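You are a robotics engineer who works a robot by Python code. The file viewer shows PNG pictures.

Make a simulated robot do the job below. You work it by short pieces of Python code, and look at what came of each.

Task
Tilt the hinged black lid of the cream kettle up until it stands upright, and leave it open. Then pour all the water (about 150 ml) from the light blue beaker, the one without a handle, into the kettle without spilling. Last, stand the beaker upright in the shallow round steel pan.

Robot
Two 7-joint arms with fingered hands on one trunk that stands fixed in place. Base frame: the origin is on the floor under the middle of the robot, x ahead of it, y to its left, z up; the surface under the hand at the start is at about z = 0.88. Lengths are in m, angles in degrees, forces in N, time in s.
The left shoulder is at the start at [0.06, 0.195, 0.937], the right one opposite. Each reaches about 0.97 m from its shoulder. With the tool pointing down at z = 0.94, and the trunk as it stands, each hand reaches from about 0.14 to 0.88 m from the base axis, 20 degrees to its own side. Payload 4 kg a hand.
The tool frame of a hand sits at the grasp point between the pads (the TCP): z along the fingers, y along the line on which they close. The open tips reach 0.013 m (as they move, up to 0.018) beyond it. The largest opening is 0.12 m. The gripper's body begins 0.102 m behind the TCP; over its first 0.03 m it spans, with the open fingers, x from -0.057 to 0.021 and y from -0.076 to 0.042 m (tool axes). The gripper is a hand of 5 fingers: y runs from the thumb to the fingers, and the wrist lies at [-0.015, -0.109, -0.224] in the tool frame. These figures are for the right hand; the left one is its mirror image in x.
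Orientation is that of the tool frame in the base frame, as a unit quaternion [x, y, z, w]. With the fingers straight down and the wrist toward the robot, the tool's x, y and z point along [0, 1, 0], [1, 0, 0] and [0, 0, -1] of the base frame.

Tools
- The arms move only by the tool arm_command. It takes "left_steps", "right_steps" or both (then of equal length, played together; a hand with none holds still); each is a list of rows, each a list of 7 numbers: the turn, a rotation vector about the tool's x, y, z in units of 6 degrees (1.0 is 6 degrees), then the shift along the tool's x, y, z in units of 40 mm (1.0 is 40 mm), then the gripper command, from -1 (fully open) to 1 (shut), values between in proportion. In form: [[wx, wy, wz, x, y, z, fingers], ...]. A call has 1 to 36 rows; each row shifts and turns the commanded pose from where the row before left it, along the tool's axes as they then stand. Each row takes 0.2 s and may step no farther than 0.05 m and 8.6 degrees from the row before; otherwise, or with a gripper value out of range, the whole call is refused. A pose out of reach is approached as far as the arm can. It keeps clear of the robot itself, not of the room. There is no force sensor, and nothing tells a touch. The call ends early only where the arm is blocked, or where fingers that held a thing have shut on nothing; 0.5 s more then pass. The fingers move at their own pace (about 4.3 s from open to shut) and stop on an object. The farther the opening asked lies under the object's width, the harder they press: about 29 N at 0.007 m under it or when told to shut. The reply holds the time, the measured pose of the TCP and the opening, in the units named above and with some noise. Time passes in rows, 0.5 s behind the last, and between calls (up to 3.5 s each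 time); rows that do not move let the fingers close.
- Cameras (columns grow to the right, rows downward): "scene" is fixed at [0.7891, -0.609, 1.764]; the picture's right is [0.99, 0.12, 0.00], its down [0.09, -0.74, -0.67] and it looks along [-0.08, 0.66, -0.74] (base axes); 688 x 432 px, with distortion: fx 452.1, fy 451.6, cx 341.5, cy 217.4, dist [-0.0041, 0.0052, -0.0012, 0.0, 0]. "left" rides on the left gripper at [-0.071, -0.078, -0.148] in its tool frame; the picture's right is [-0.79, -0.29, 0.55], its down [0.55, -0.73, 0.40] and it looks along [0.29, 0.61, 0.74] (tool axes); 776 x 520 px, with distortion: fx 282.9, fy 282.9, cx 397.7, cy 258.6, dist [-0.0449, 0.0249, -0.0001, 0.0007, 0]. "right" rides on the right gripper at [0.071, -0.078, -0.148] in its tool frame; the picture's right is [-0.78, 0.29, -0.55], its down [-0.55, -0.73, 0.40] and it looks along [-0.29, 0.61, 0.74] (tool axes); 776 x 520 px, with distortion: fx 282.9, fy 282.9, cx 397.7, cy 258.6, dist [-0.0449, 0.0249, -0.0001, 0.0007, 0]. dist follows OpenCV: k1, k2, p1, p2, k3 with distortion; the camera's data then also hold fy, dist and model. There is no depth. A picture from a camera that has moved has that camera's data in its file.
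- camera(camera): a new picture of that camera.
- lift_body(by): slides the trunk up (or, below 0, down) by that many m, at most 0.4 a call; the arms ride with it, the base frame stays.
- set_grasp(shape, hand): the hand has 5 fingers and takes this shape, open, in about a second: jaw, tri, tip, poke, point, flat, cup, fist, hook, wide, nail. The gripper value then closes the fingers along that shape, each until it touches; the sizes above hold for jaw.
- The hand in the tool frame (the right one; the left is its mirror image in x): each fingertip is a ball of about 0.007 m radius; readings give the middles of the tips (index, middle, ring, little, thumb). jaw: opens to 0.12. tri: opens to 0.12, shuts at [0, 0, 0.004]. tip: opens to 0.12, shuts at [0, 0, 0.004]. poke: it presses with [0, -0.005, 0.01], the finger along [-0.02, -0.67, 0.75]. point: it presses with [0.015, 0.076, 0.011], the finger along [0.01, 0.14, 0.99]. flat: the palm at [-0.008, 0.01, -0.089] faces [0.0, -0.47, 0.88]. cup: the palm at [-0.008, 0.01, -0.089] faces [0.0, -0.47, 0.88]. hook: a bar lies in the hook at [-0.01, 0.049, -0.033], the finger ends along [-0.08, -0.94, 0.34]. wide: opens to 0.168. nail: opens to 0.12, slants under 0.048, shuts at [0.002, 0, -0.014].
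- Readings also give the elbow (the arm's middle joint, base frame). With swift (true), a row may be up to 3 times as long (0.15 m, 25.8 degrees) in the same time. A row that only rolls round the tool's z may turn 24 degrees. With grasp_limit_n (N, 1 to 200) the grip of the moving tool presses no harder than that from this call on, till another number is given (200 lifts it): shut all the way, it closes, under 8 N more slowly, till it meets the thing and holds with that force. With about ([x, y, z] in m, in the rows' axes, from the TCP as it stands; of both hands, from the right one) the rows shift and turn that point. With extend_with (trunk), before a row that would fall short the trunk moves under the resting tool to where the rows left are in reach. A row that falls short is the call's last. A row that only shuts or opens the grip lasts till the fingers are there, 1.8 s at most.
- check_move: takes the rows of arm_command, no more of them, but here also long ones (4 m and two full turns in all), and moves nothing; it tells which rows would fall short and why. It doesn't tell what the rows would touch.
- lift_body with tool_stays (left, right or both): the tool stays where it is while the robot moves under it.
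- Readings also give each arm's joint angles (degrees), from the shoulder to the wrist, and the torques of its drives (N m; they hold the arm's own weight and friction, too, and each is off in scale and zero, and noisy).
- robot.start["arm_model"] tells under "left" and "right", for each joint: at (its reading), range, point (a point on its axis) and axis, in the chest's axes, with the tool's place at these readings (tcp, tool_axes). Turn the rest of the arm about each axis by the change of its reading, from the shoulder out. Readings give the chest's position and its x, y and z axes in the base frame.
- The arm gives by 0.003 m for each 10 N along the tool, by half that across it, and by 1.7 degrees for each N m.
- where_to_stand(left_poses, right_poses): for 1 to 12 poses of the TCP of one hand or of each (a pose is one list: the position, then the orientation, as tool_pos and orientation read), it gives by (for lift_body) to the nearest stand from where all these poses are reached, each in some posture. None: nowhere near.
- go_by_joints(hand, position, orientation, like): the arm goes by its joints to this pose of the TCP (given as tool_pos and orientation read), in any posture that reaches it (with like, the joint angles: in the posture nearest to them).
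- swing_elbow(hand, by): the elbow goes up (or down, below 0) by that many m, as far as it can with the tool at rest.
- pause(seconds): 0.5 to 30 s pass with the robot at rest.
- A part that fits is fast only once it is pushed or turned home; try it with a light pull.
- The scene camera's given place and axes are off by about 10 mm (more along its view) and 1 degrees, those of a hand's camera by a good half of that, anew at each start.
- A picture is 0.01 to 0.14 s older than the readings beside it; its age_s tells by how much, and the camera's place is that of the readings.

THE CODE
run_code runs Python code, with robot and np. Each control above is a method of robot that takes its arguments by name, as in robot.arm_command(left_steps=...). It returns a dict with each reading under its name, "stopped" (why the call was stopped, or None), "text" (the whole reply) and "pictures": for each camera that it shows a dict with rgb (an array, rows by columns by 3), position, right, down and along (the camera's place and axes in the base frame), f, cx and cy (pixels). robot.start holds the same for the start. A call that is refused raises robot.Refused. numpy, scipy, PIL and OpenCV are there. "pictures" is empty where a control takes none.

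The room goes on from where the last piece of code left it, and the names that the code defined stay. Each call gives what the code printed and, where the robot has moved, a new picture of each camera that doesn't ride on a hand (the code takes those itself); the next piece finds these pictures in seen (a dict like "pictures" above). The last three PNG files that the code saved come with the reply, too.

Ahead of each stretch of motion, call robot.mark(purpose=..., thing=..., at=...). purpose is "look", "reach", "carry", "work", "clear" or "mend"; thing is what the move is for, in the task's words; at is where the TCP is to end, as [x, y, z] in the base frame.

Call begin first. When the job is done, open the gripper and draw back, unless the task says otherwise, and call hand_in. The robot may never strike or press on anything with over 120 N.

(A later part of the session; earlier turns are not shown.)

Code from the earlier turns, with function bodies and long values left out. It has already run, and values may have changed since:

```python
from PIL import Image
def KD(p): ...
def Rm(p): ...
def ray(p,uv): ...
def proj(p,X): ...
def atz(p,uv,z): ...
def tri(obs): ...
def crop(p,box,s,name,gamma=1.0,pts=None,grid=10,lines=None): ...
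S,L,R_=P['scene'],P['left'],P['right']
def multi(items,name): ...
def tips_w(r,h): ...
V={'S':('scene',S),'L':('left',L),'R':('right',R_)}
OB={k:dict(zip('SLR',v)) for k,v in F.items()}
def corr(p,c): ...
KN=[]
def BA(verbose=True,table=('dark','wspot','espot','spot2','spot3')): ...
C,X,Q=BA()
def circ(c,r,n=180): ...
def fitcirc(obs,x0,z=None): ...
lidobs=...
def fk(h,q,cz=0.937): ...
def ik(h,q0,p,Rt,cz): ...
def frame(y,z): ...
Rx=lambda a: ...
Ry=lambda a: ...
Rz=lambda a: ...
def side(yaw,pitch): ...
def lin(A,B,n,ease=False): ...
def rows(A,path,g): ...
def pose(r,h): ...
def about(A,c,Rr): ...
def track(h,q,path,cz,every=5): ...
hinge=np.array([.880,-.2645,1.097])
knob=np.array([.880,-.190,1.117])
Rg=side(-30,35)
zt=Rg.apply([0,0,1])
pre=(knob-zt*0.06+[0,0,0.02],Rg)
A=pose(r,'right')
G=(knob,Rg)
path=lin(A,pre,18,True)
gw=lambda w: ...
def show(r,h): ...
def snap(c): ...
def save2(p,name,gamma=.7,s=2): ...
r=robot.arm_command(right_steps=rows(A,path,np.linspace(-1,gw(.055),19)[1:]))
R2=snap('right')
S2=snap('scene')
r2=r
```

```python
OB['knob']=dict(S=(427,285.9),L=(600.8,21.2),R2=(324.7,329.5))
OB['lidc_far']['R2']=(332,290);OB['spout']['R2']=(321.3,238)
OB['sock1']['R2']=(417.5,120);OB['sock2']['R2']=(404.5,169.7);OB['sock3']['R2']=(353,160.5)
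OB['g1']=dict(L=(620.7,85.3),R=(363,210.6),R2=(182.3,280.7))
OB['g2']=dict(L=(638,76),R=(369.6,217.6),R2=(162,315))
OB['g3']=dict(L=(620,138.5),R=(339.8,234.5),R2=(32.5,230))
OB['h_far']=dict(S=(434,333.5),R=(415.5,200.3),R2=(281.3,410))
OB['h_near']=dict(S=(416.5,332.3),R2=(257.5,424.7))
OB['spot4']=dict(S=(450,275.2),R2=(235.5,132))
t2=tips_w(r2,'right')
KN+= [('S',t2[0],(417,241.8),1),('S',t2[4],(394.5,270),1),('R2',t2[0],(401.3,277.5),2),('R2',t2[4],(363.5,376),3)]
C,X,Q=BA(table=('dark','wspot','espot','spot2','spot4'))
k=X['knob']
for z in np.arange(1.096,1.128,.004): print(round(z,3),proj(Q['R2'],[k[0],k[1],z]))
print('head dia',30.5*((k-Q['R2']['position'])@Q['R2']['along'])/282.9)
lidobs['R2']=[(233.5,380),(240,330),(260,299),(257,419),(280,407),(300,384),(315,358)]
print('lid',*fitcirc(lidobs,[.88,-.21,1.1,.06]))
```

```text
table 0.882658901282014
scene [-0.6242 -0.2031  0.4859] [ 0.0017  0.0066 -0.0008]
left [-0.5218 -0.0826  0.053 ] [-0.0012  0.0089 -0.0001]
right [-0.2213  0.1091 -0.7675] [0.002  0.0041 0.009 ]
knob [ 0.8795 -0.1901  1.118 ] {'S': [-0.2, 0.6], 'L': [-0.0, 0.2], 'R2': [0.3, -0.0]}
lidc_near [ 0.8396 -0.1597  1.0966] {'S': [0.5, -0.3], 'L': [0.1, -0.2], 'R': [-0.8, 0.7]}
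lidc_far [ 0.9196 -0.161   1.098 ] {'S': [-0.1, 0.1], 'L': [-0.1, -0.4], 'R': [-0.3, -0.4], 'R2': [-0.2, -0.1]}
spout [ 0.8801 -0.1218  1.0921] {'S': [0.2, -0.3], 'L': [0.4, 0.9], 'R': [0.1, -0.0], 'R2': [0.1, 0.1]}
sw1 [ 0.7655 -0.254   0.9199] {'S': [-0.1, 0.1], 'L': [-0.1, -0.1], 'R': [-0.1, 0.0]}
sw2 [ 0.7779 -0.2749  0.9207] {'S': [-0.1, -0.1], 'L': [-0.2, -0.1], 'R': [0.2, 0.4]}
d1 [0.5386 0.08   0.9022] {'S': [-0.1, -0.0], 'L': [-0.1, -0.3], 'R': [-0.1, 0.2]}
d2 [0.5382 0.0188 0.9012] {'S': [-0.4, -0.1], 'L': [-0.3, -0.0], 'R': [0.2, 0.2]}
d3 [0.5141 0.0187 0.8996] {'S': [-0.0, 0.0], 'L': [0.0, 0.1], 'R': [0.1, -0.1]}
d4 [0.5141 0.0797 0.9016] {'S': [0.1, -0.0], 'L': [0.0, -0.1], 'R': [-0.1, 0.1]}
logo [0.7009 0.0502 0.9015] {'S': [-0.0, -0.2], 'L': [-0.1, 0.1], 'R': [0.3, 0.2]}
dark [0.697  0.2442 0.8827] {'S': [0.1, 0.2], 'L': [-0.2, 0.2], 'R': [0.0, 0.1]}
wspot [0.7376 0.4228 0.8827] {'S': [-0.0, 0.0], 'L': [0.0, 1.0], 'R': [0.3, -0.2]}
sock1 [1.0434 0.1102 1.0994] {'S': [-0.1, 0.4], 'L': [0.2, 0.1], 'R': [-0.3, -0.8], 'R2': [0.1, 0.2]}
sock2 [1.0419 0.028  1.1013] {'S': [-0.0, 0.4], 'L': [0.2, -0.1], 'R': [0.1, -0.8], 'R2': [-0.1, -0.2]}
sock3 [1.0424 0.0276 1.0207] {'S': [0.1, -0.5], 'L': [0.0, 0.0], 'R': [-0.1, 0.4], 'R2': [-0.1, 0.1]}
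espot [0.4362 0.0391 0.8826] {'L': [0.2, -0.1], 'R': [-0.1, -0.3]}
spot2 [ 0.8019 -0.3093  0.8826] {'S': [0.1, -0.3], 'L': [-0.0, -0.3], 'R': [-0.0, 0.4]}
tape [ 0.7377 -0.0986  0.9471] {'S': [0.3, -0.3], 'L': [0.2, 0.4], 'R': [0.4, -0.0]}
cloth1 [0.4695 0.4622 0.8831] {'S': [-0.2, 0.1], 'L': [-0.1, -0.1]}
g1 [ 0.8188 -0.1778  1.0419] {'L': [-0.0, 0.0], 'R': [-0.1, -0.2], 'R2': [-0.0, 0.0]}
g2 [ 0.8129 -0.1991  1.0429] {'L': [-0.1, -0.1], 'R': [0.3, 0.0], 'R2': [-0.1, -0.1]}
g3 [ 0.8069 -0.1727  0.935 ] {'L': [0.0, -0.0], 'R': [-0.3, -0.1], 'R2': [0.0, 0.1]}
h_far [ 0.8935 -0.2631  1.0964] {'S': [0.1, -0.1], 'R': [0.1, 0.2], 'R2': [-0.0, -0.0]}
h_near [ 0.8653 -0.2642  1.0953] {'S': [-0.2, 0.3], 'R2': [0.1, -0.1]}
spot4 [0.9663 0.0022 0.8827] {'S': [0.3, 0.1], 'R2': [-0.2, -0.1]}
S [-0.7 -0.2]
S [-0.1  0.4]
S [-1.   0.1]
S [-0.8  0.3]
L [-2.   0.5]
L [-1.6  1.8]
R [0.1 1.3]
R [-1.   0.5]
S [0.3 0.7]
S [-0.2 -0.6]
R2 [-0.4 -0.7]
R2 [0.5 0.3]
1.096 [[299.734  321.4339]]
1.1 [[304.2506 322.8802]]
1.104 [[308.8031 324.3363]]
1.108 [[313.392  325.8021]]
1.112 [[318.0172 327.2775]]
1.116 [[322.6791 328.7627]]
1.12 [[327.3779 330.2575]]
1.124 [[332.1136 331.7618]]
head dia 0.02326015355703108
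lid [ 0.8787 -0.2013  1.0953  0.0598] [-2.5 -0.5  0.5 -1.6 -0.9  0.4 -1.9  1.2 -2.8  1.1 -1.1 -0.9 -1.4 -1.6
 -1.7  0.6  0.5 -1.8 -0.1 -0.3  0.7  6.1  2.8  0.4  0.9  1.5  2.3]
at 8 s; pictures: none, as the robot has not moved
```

```python
hinge=np.array([.8795,-.2636,1.096])
tipc=np.array([.8795,-.1901,1.1165])+0.001*np.array([.866,-.5,0])
G=(tipc-0.0045*zt,Rg)
robot.mark(purpose='reach',thing='knob of the kettle lid',at=[float(v) for v in G[0]])
p=lin(pre,G,7,True)+[G,G,G]
g=list(np.linspace(gw(.055),gw(.04),8)[1:])+[1,1,1]
r=robot.arm_command(right_steps=rows(pre,p,g),grasp_limit_n=10);show(r,'right');cur=G
R3=snap('right');S3=snap('scene');r3=r
print(tips_w(r,'right')[[0,4]])
crop(R3,(200,180,500,520),3,'a.png',.55,pts=proj(corr(R3,C['right']),[X['knob'],X['spout'],X['h_far'],*tips_w(r,'right')[[0,4]]]),grid=20)
crop(S3,(350,220,490,350),7,'b.png',.6,pts=proj(Q['S'],tips_w(r,'right')))
```

```text
t 12.4 stopped None
right tool_pos [0.8776, -0.1882, 1.1195]
right orientation [0.231, 0.857, -0.122, 0.445]
right width 0.0193
right fingertips [[0.0007, 0.0161, 0.0038], [-0.0085, -0.0034, -0.0711], [-0.0238, -0.0063, -0.0794], [-0.0383, -0.0072, -0.0839], [-0.0005, -0.0173, 0.0038]]
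right joint angles [-7.8, 39.7, -1.4, 79.4, -78.5, 4.4, -8.0]
right joint torques [-10.26, -23.09, 4.42, -9.48, -0.61, -0.99, 0.13]
right elbow [0.3107, -0.2487, 1.3289]
chest [0.0026, 0.0009, 1.0852]
[[ 0.8881 -0.1757  1.1167]
 [ 0.8718 -0.2049  1.1178]]
at 12 s; pictures: scene, a.png, b.png
```

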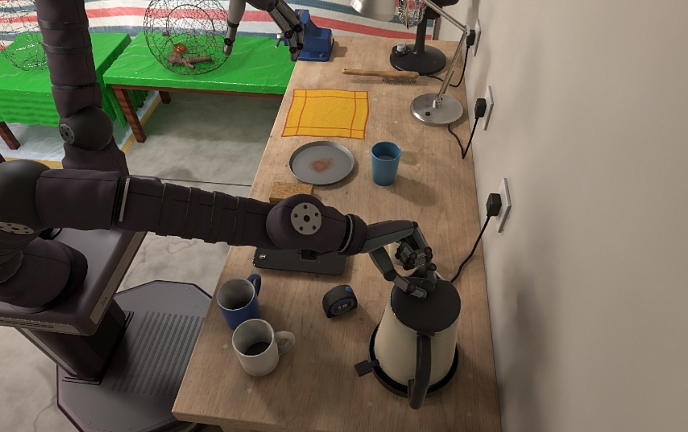

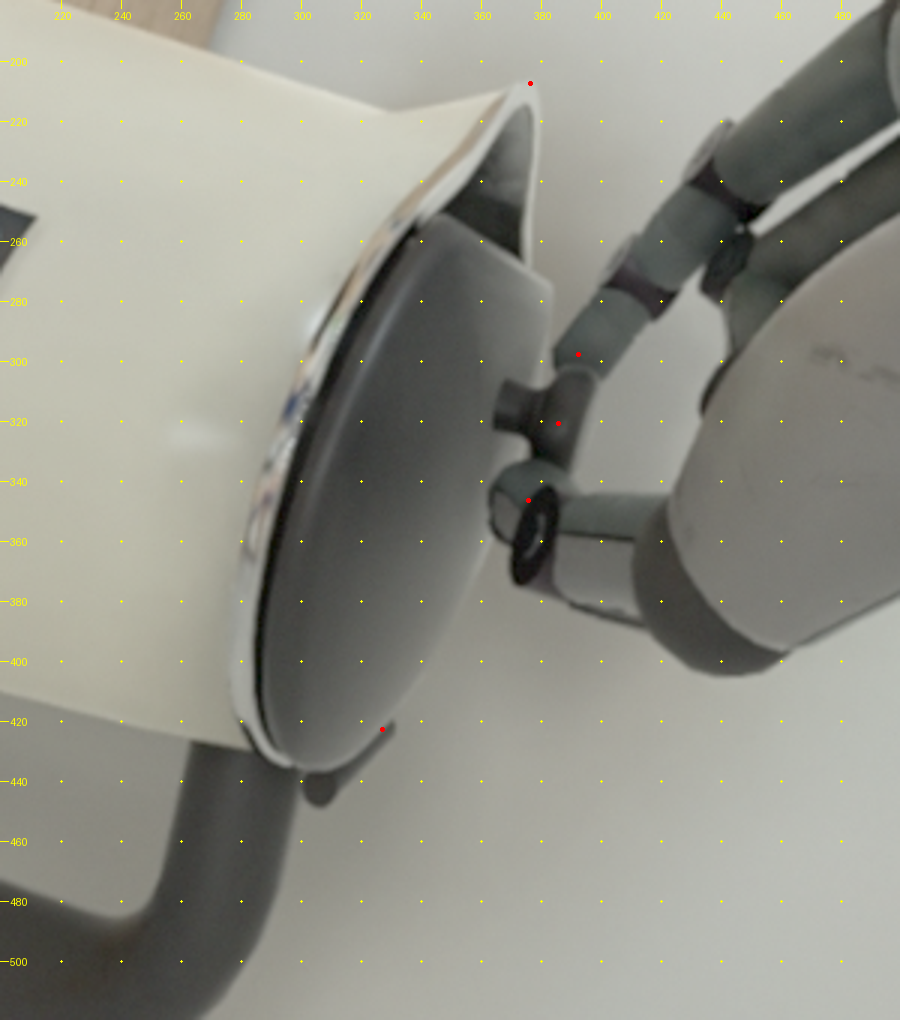

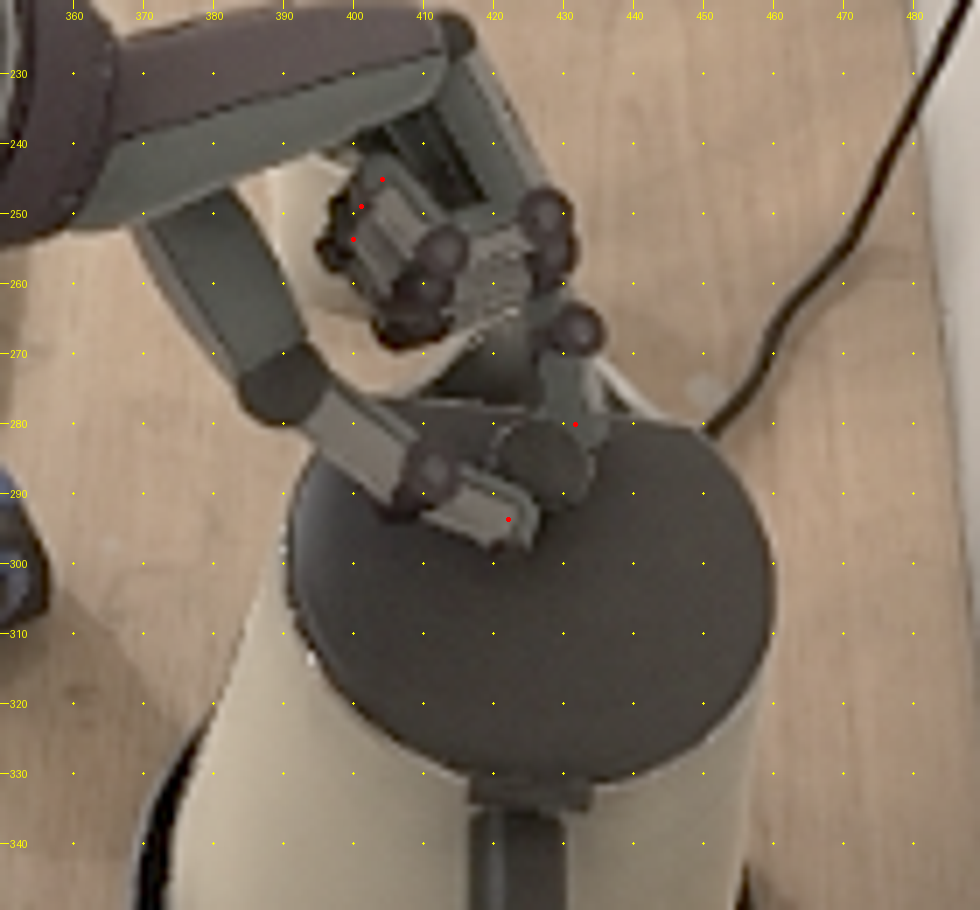

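```python
hinge=np.array([.8795,-.2638,1.0965])
E=about(G,hinge,Rx(95))
robot.mark(purpose='work',thing='hinged black lid of the cream kettle',at=[float(v) for v in E[0]])
angs=[1.5,4,8,12,17,22,27,32,37,42,46,48]
p=[about(G,hinge,Rx(a)) for a in angs]
r=robot.arm_command(right_steps=rows(cur,p,1));show(r,'right');cur=p[-1];print(cur[0])
def lidview(r,a):
    global R3,S3
    R3=snap('right');S3=snap('scene')
    lp=[hinge+Rx(a).apply(X[n]-hinge) for n in('knob','lidc_near','lidc_far')]+[X['spout'],X['h_far'],X['h_near'],X['g1'],X['g2'],X['sw1'],X['sw2']]
    crop(R3,(100,180,550,520),3,'a.png',.55,pts=proj(corr(R3,C['right']),lp),grid=20)
    crop(S3,(340,220,490,410),6,'b.png',.6,pts=proj(Q['S'],lp))
lidview(r,48)
```

```text
t 15.3 stopped None
right tool_pos [0.8782, -0.2309, 1.1668]
right orientation [0.394, 0.83, 0.24, 0.313]
right width 0.0187
right fingertips [[0.0, 0.016, 0.0054], [-0.0085, -0.0034, -0.0711], [-0.0238, -0.0063, -0.0794], [-0.0383, -0.0072, -0.0839], [-0.0005, -0.0173, 0.0038]]
right joint angles [36.8, 51.1, 67.4, 71.8, -50.5, 13.2, -33.7]
right joint torques [-9.82, -24.78, 12.31, -4.84, -0.74, -1.81, 0.09]
right elbow [0.3056, -0.4009, 1.2364]
chest [0.0029, -0.0007, 1.0875]
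[ 0.8772 -0.2304  1.1674]
at 15 s; pictures: scene, a.png, b.png
```

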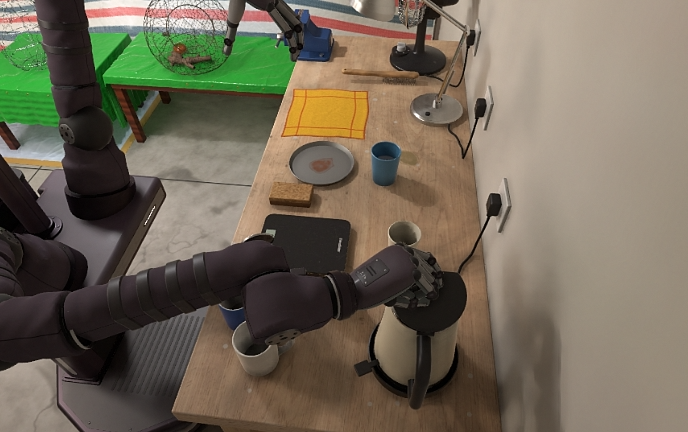

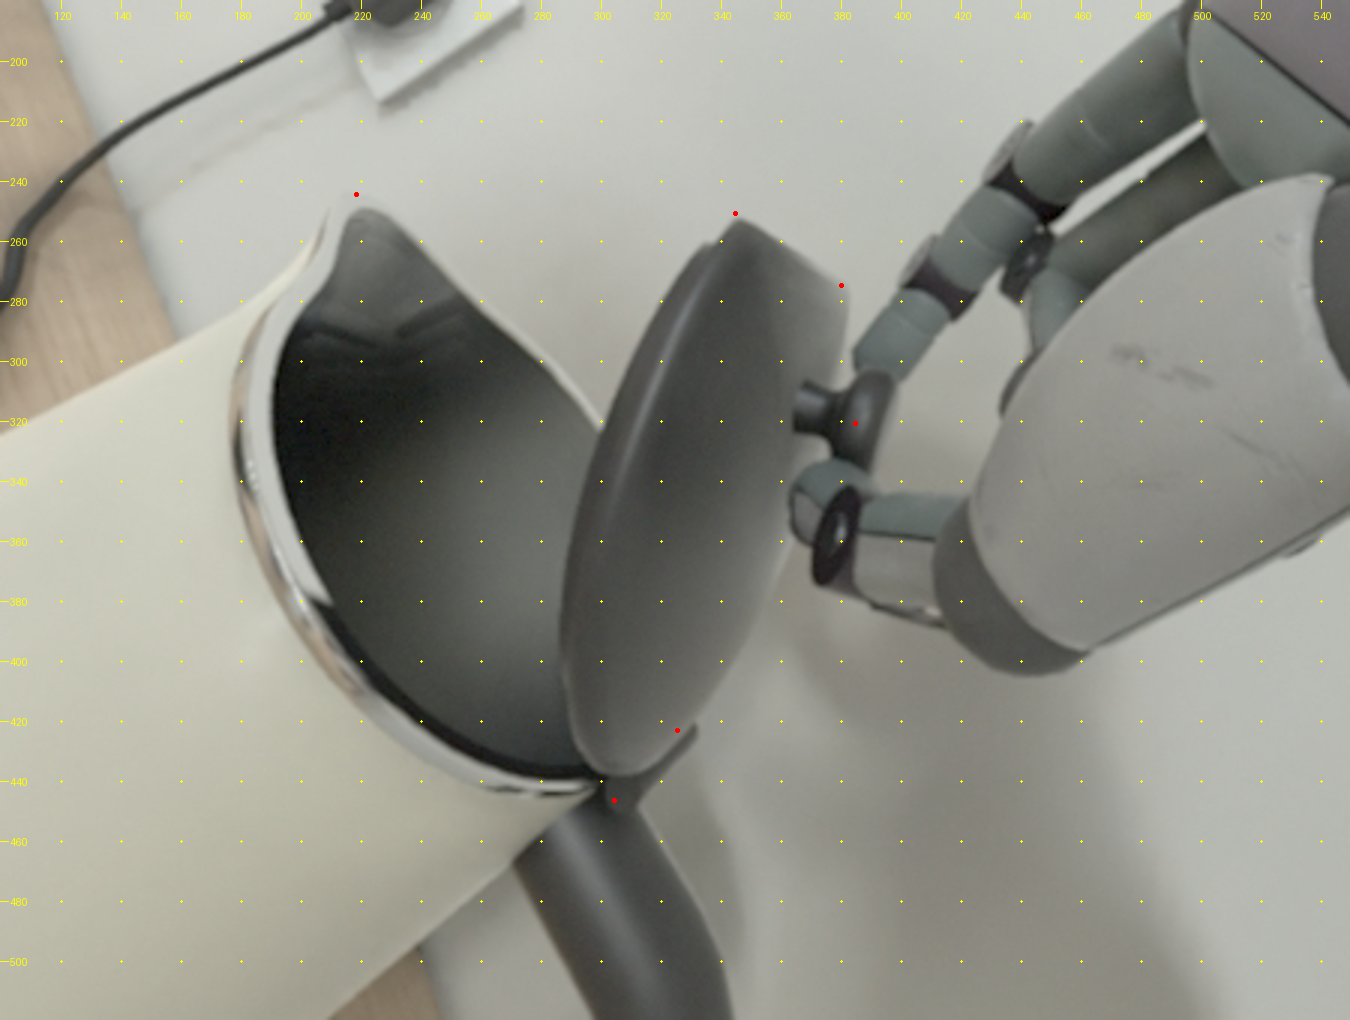

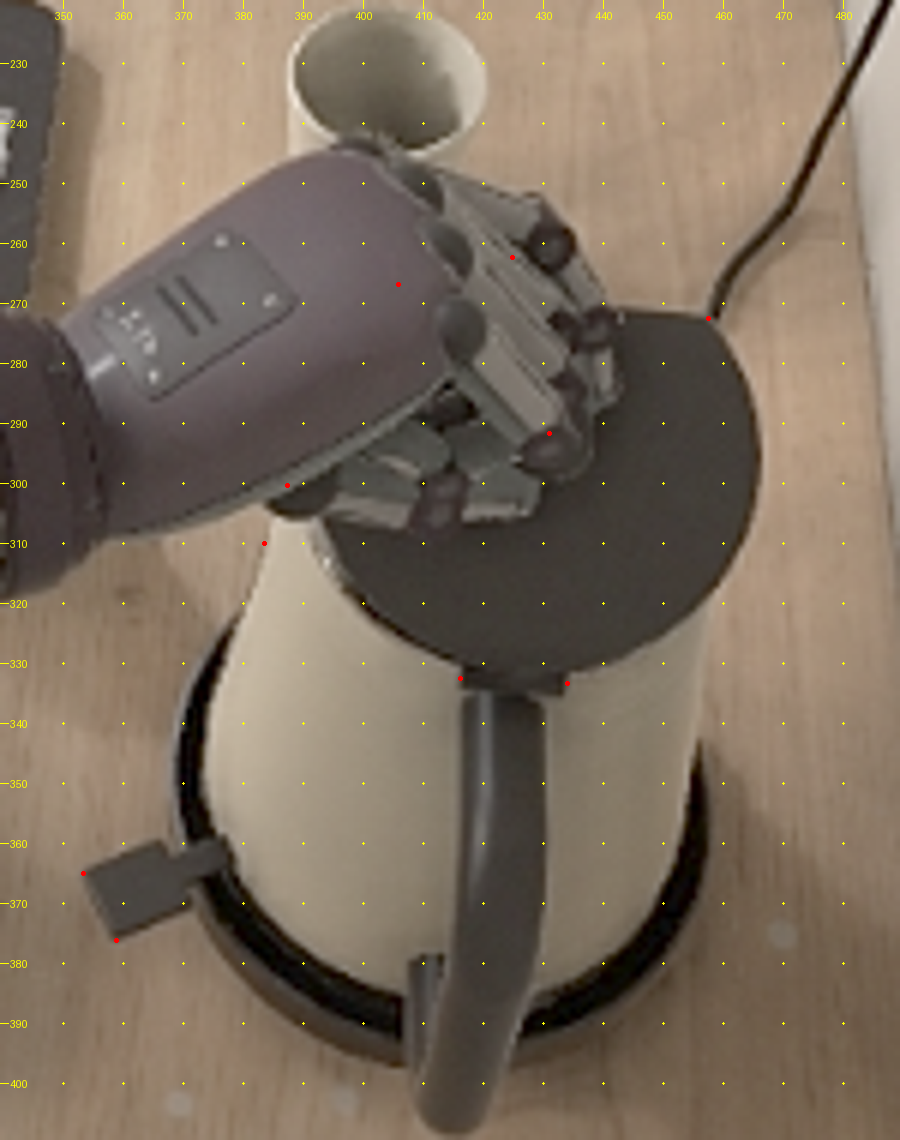

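```python
angs=[50,54,59,64,69,74,79,84,88,91,93]
p=[about(G,hinge,Rx(a)) for a in angs]
r=robot.arm_command(right_steps=rows(cur,p,1));show(r,'right');cur=p[-1];print(cur[0])
lidview(r,93)
```

```text
t 18.2 stopped None
right tool_pos [0.8751, -0.289, 1.1708]
right orientation [0.481, 0.677, 0.539, 0.14]
right width 0.0188
right fingertips [[0.0, 0.016, 0.0054], [-0.0085, -0.0034, -0.0711], [-0.0238, -0.0063, -0.0794], [-0.0383, -0.0072, -0.0839], [0.001, -0.017, 0.0035]]
right joint angles [49.8, 75.0, 99.2, 67.1, -37.6, 14.8, -38.4]
right joint torques [-5.99, -23.4, 9.07, -0.38, -0.59, -0.83, -0.15]
right elbow [0.3078, -0.4503, 1.0992]
chest [0.0017, 0.0008, 1.0866]
[ 0.8772 -0.2903  1.1703]
at 18 s; pictures: scene, a.png, b.png
```

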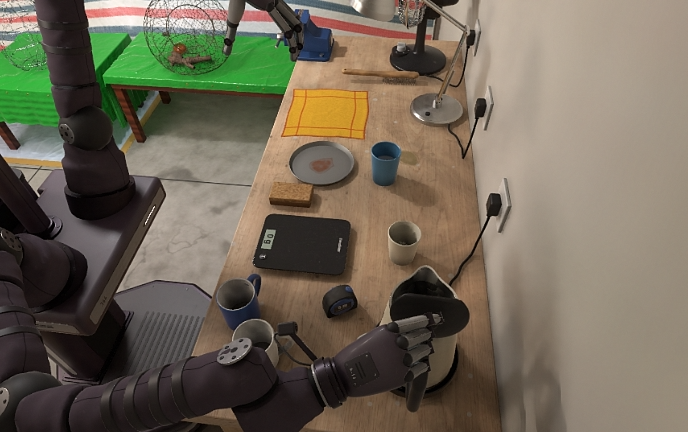

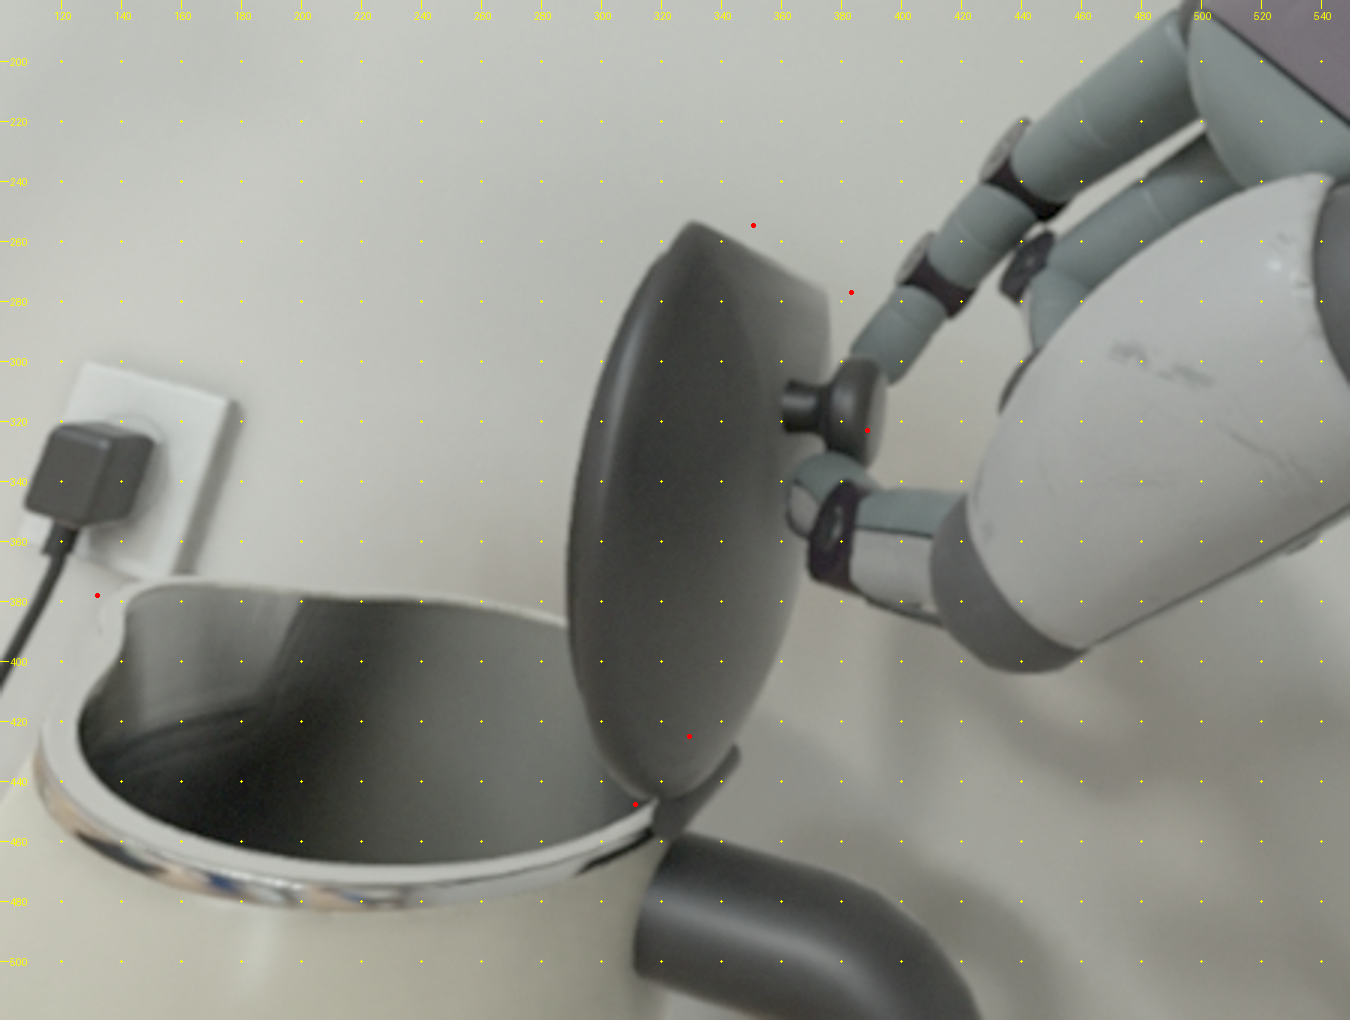

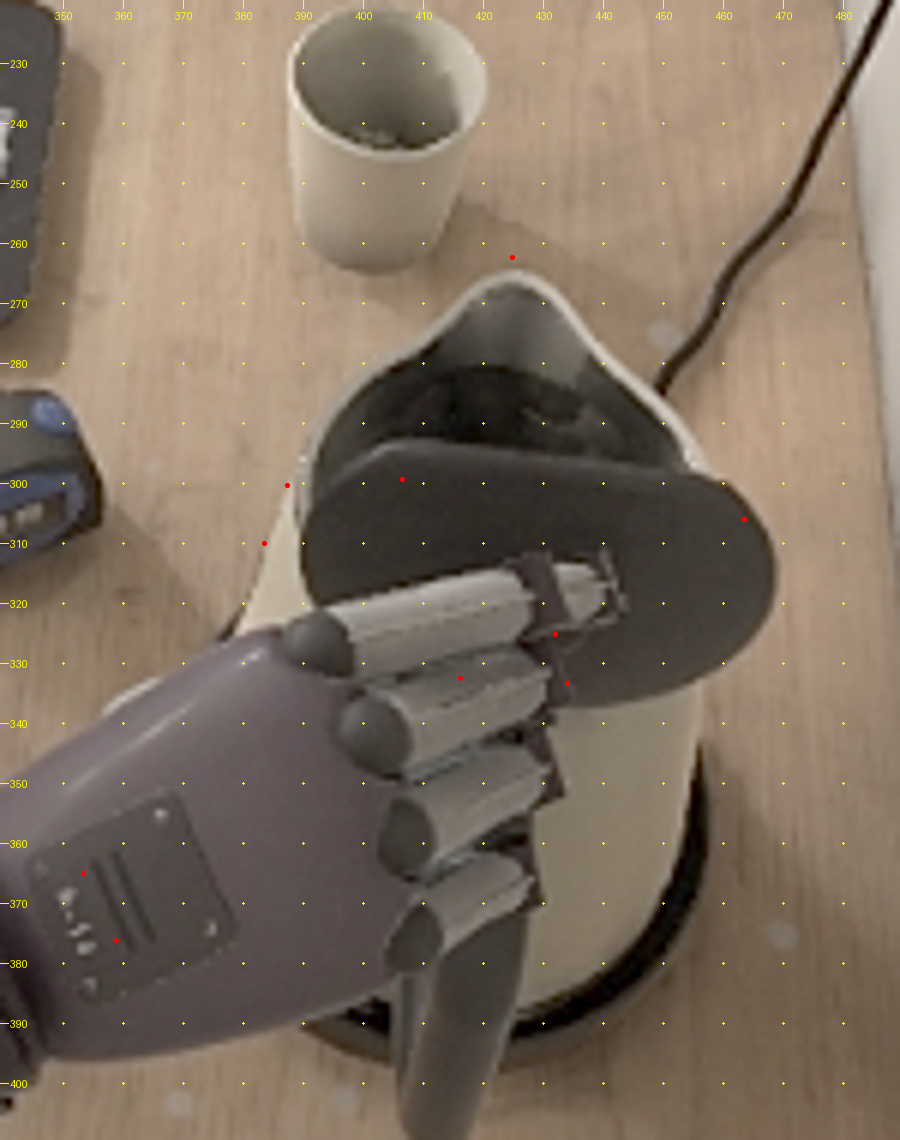

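```python
q3=corr(R3,C['right']);r3=r
L3=snap('left');ql=corr(L3,C['left'])
print('spout',tri([(Q['S'],(424.7,264.6)),(q3,(138,378))]),X['spout'])
print('near',tri([(Q['S'],(405,292.7)),(q3,(330,253))]))
print('far',tri([(Q['S'],(460,299.5)),(q3,(375.5,276))]))
o,d=ray(q3,(323.5,454));print('hnear',o+d*(X['h_near'][0]-o[0])/d[0],X['h_near'])
multi([(L,(545,0,715,170),4,.5),(L3,(545,0,715,170),4,.5,proj(ql,[X[n] for n in('spout','g1','g2','g3','sw1','sw2','spot2')]))],'a.png')
save2(R3,'b.png')
multi([(S,(380,320,470,420),8,.5),(S3,(380,320,470,420),8,.5)],'c.png')
```

```text
spout (array([ 0.8794, -0.1276,  1.0937]), [array([-0.1, -0.1]), array([0.3, 0.2])]) [ 0.8801 -0.1218  1.0921]
near (array([ 0.8374, -0.2586,  1.1993]), [array([0.2, 0.5]), array([-1.1, -1. ])])
far (array([ 0.9154, -0.2632,  1.1994]), [array([0.3, 1.6]), array([-2.3, -2. ])])
hnear [ 0.8653 -0.2718  1.0942] [ 0.8653 -0.2642  1.0953]
at 18 s; pictures: a.png, b.png, c.png
```

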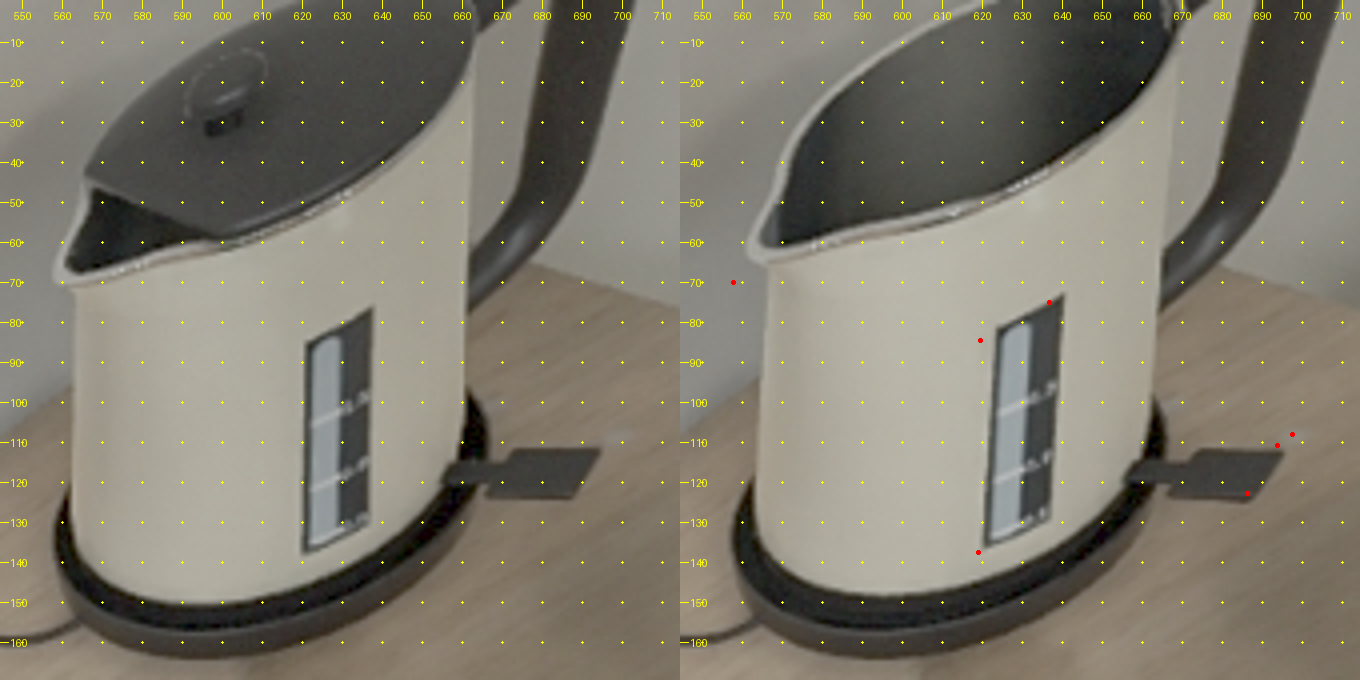

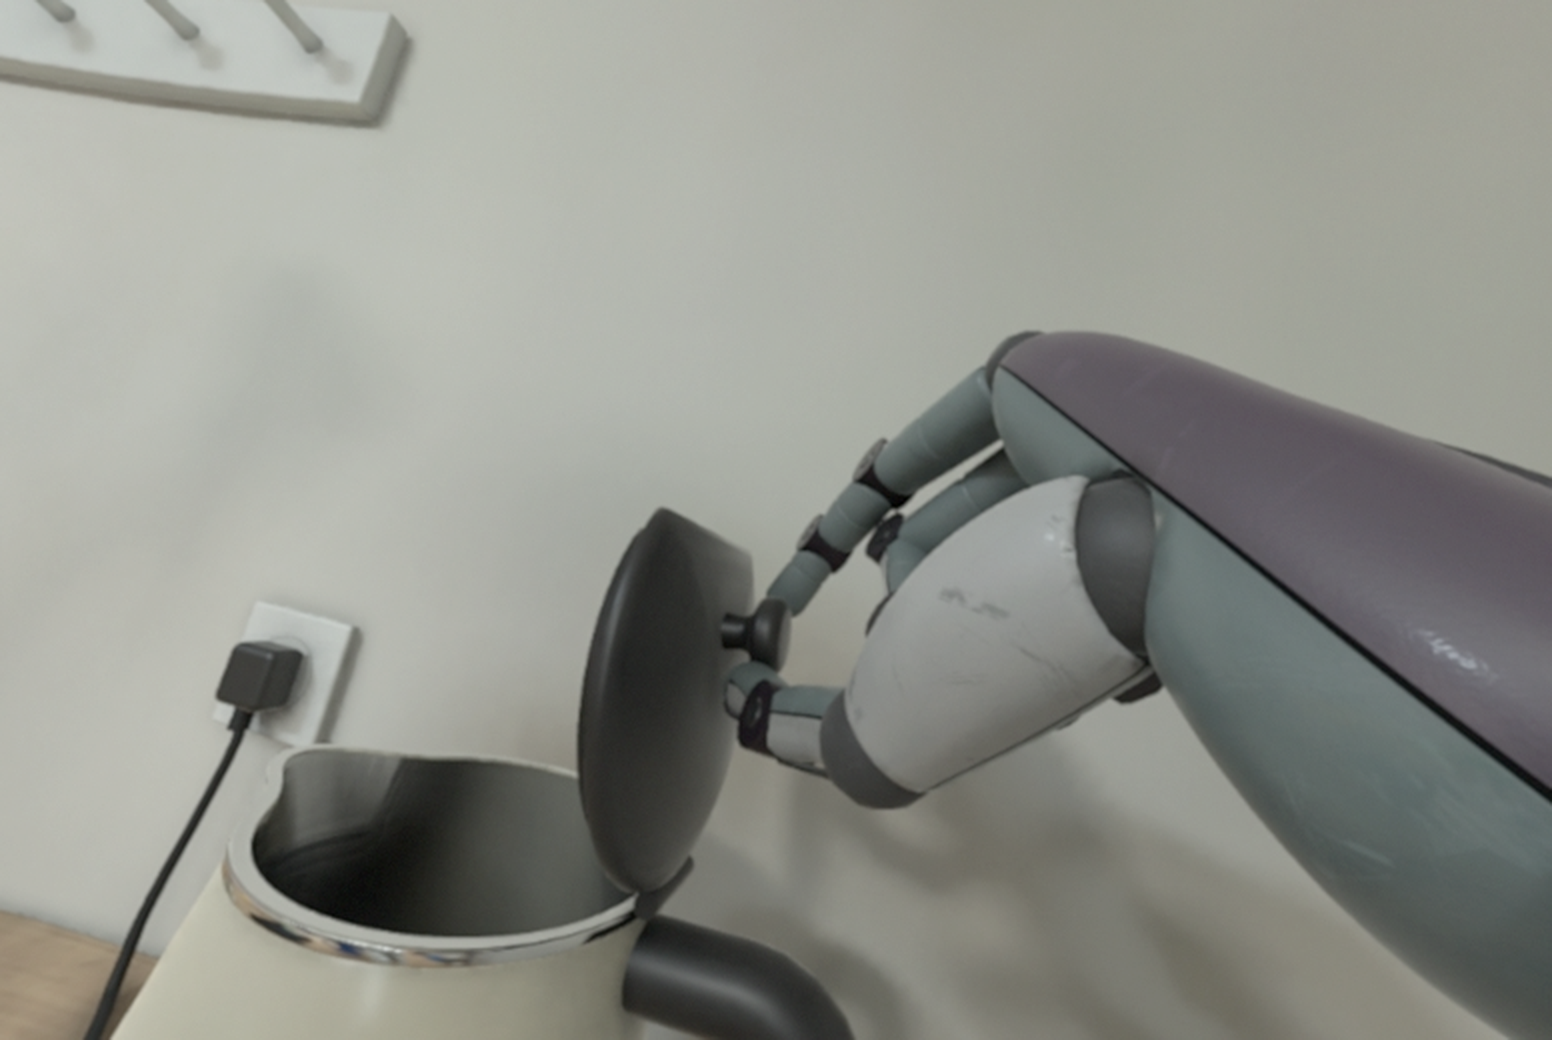

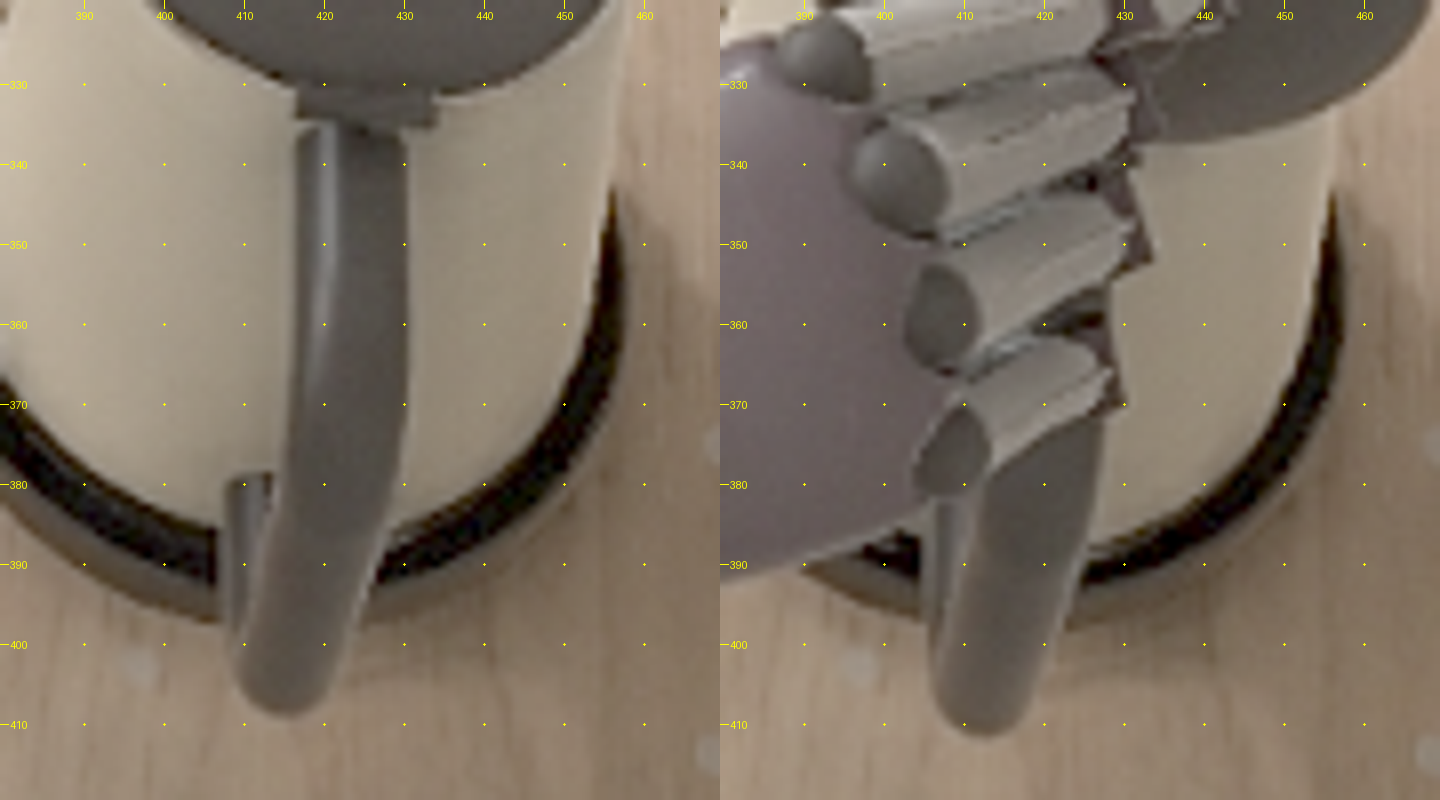

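```python
data=[([-32.4,15.5,23.8,37.1,-50.6,109.4,22.2],[-4.01,-7.87,1.77,-4.29,-0.88,-0.98,0.0]),
([-21.1,-8.3,16.0,91.1,-34.3,77.2,32.4],[-3.25,-5.4,2.87,-8.57,-1.34,-0.9,0.02]),
([-9.5,32.0,3.0,85.6,-76.7,10.4,-9.4],[-8.41,-20.79,3.94,-9.66,-0.79,-0.81,0.03]),
([-7.8,39.7,-1.4,79.4,-78.5,4.4,-8.0],[-10.26,-23.09,4.42,-9.48,-0.61,-0.99,0.13]),
([36.8,51.1,67.4,71.8,-50.5,13.2,-33.7],[-9.82,-24.78,12.31,-4.84,-0.74,-1.81,0.09]),
([49.8,75.0,99.2,67.1,-37.6,14.8,-38.4],[-5.99,-23.4,9.07,-0.38,-0.59,-0.83,-0.15])]
for q,t in data:
    a,b,pts,ax=fk('right',np.array(q),1.087)
    J=np.cross(ax,a-pts); com=a+b@np.array([-.01,-.05,-.15])
    print('tau',t,'\n  hand-grav arm',np.cross(ax,com-pts)[3:,2],'\n  J4',J[3],'J5',J[4],'J6',J[5],'J7',J[6])
T=np.array([robot.camera(camera='right').get('right_joint torques',[0]*7) for i in range(5)]);print(T)
```

```text
tau [-4.01, -7.87, 1.77, -4.29, -0.88, -0.98, 0.0] 
  hand-grav arm [-0.1531 -0.0552 -0.0559  0.003 ] 
  J4 [ 0.0302  0.161  -0.1859] J5 [-0.0382  0.2055 -0.0681] J6 [-0.2038 -0.0916 -0.1054] J7 [0.0121 0.0479 0.009 ]
tau [-3.25, -5.4, 2.87, -8.57, -1.34, -0.9, 0.02] 
  hand-grav arm [-0.3488 -0.0844 -0.0517  0.003 ] 
  J4 [-0.0731  0.0639 -0.3932] J5 [-0.0934  0.2038 -0.1027] J6 [-0.1838 -0.1309 -0.0984] J7 [0.0119 0.0479 0.0091]
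tau [-8.41, -20.79, 3.94, -9.66, -0.79, -0.81, 0.03] 
  hand-grav arm [-0.4168 -0.0443 -0.0453  0.0037] 
  J4 [-0.2042  0.1629 -0.5282] J5 [-0.0401 -0.0073 -0.1016] J6 [-0.0576 -0.2238 -0.0928] J7 [-0.0241  0.0279 -0.0341]
tau [-10.26, -23.09, 4.42, -9.48, -0.61, -0.99, 0.13] 
  hand-grav arm [-0.4187 -0.0333 -0.0435  0.0037] 
  J4 [-0.2156  0.1588 -0.5353] J5 [-0.0325 -0.0211 -0.0797] J6 [-0.0545 -0.2264 -0.088 ] J7 [-0.0241  0.0279 -0.0341]
tau [-9.82, -24.78, 12.31, -4.84, -0.74, -1.81, 0.09] 
  hand-grav arm [-0.1884 -0.0522 -0.0901  0.0054] 
  J4 [-0.1778  0.4941 -0.2492] J5 [-0.0474  0.1087 -0.0521] J6 [-0.1032  0.0112 -0.226 ] J7 [-0.0241  0.044  -0.0021]
tau [-5.99, -23.4, 9.07, -0.38, -0.59, -0.83, -0.15] 
  hand-grav arm [ 0.0871 -0.0054 -0.0488  0.0038] 
  J4 [-0.1657  0.546   0.0902] J5 [-0.0483  0.1156  0.0525] J6 [-0.1105  0.1761 -0.1361] J7 [-0.0242  0.0326  0.0296]
[[0 0 0 0 0 0 0]
 [0 0 0 0 0 0 0]
 [0 0 0 0 0 0 0]
 [0 0 0 0 0 0 0]
 [0 0 0 0 0 0 0]]
at 18 s; pictures: none, as the robot has not moved
```

```python
p=[about(G,hinge,Rx(a)) for a in (91,88,85,83,82)]
robot.mark(purpose='mend',thing='hinged black lid of the cream kettle',at=[float(v) for v in p[-1][0]])
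r=robot.arm_command(right_steps=rows(cur,p,1));show(r,'right');cur=p[-1];print(cur[0])
lidview(r,82)
L3=snap('left');ql=corr(L3,C['left'])
multi([(L,(545,0,715,170),4,.5),(L3,(545,0,715,170),4,.5,proj(ql,[X[n] for n in('spout','g1','g2','g3','sw1','sw2','spot2')]))],'c.png')
```

```text
t 19.7 stopped None
right tool_pos [0.876, -0.2757, 1.1752]
right orientation [0.467, 0.724, 0.473, 0.185]
right width 0.0208
right fingertips [[0.0004, 0.0154, 0.0037], [-0.0079, -0.0048, -0.0677], [-0.0243, -0.0064, -0.0767], [-0.0379, -0.0076, -0.0831], [0.0015, -0.0177, 0.0042]]
right joint angles [48.0, 68.9, 92.9, 67.8, -40.1, 14.9, -38.2]
right joint torques [-9.18, -25.2, 10.99, -0.24, -0.33, -1.27, 0.03]
right elbow [0.3064, -0.4441, 1.1353]
chest [0.0019, 0.0004, 1.0865]
[ 0.8772 -0.2757  1.174 ]
at 20 s; pictures: scene, a.png, b.png, c.png
```

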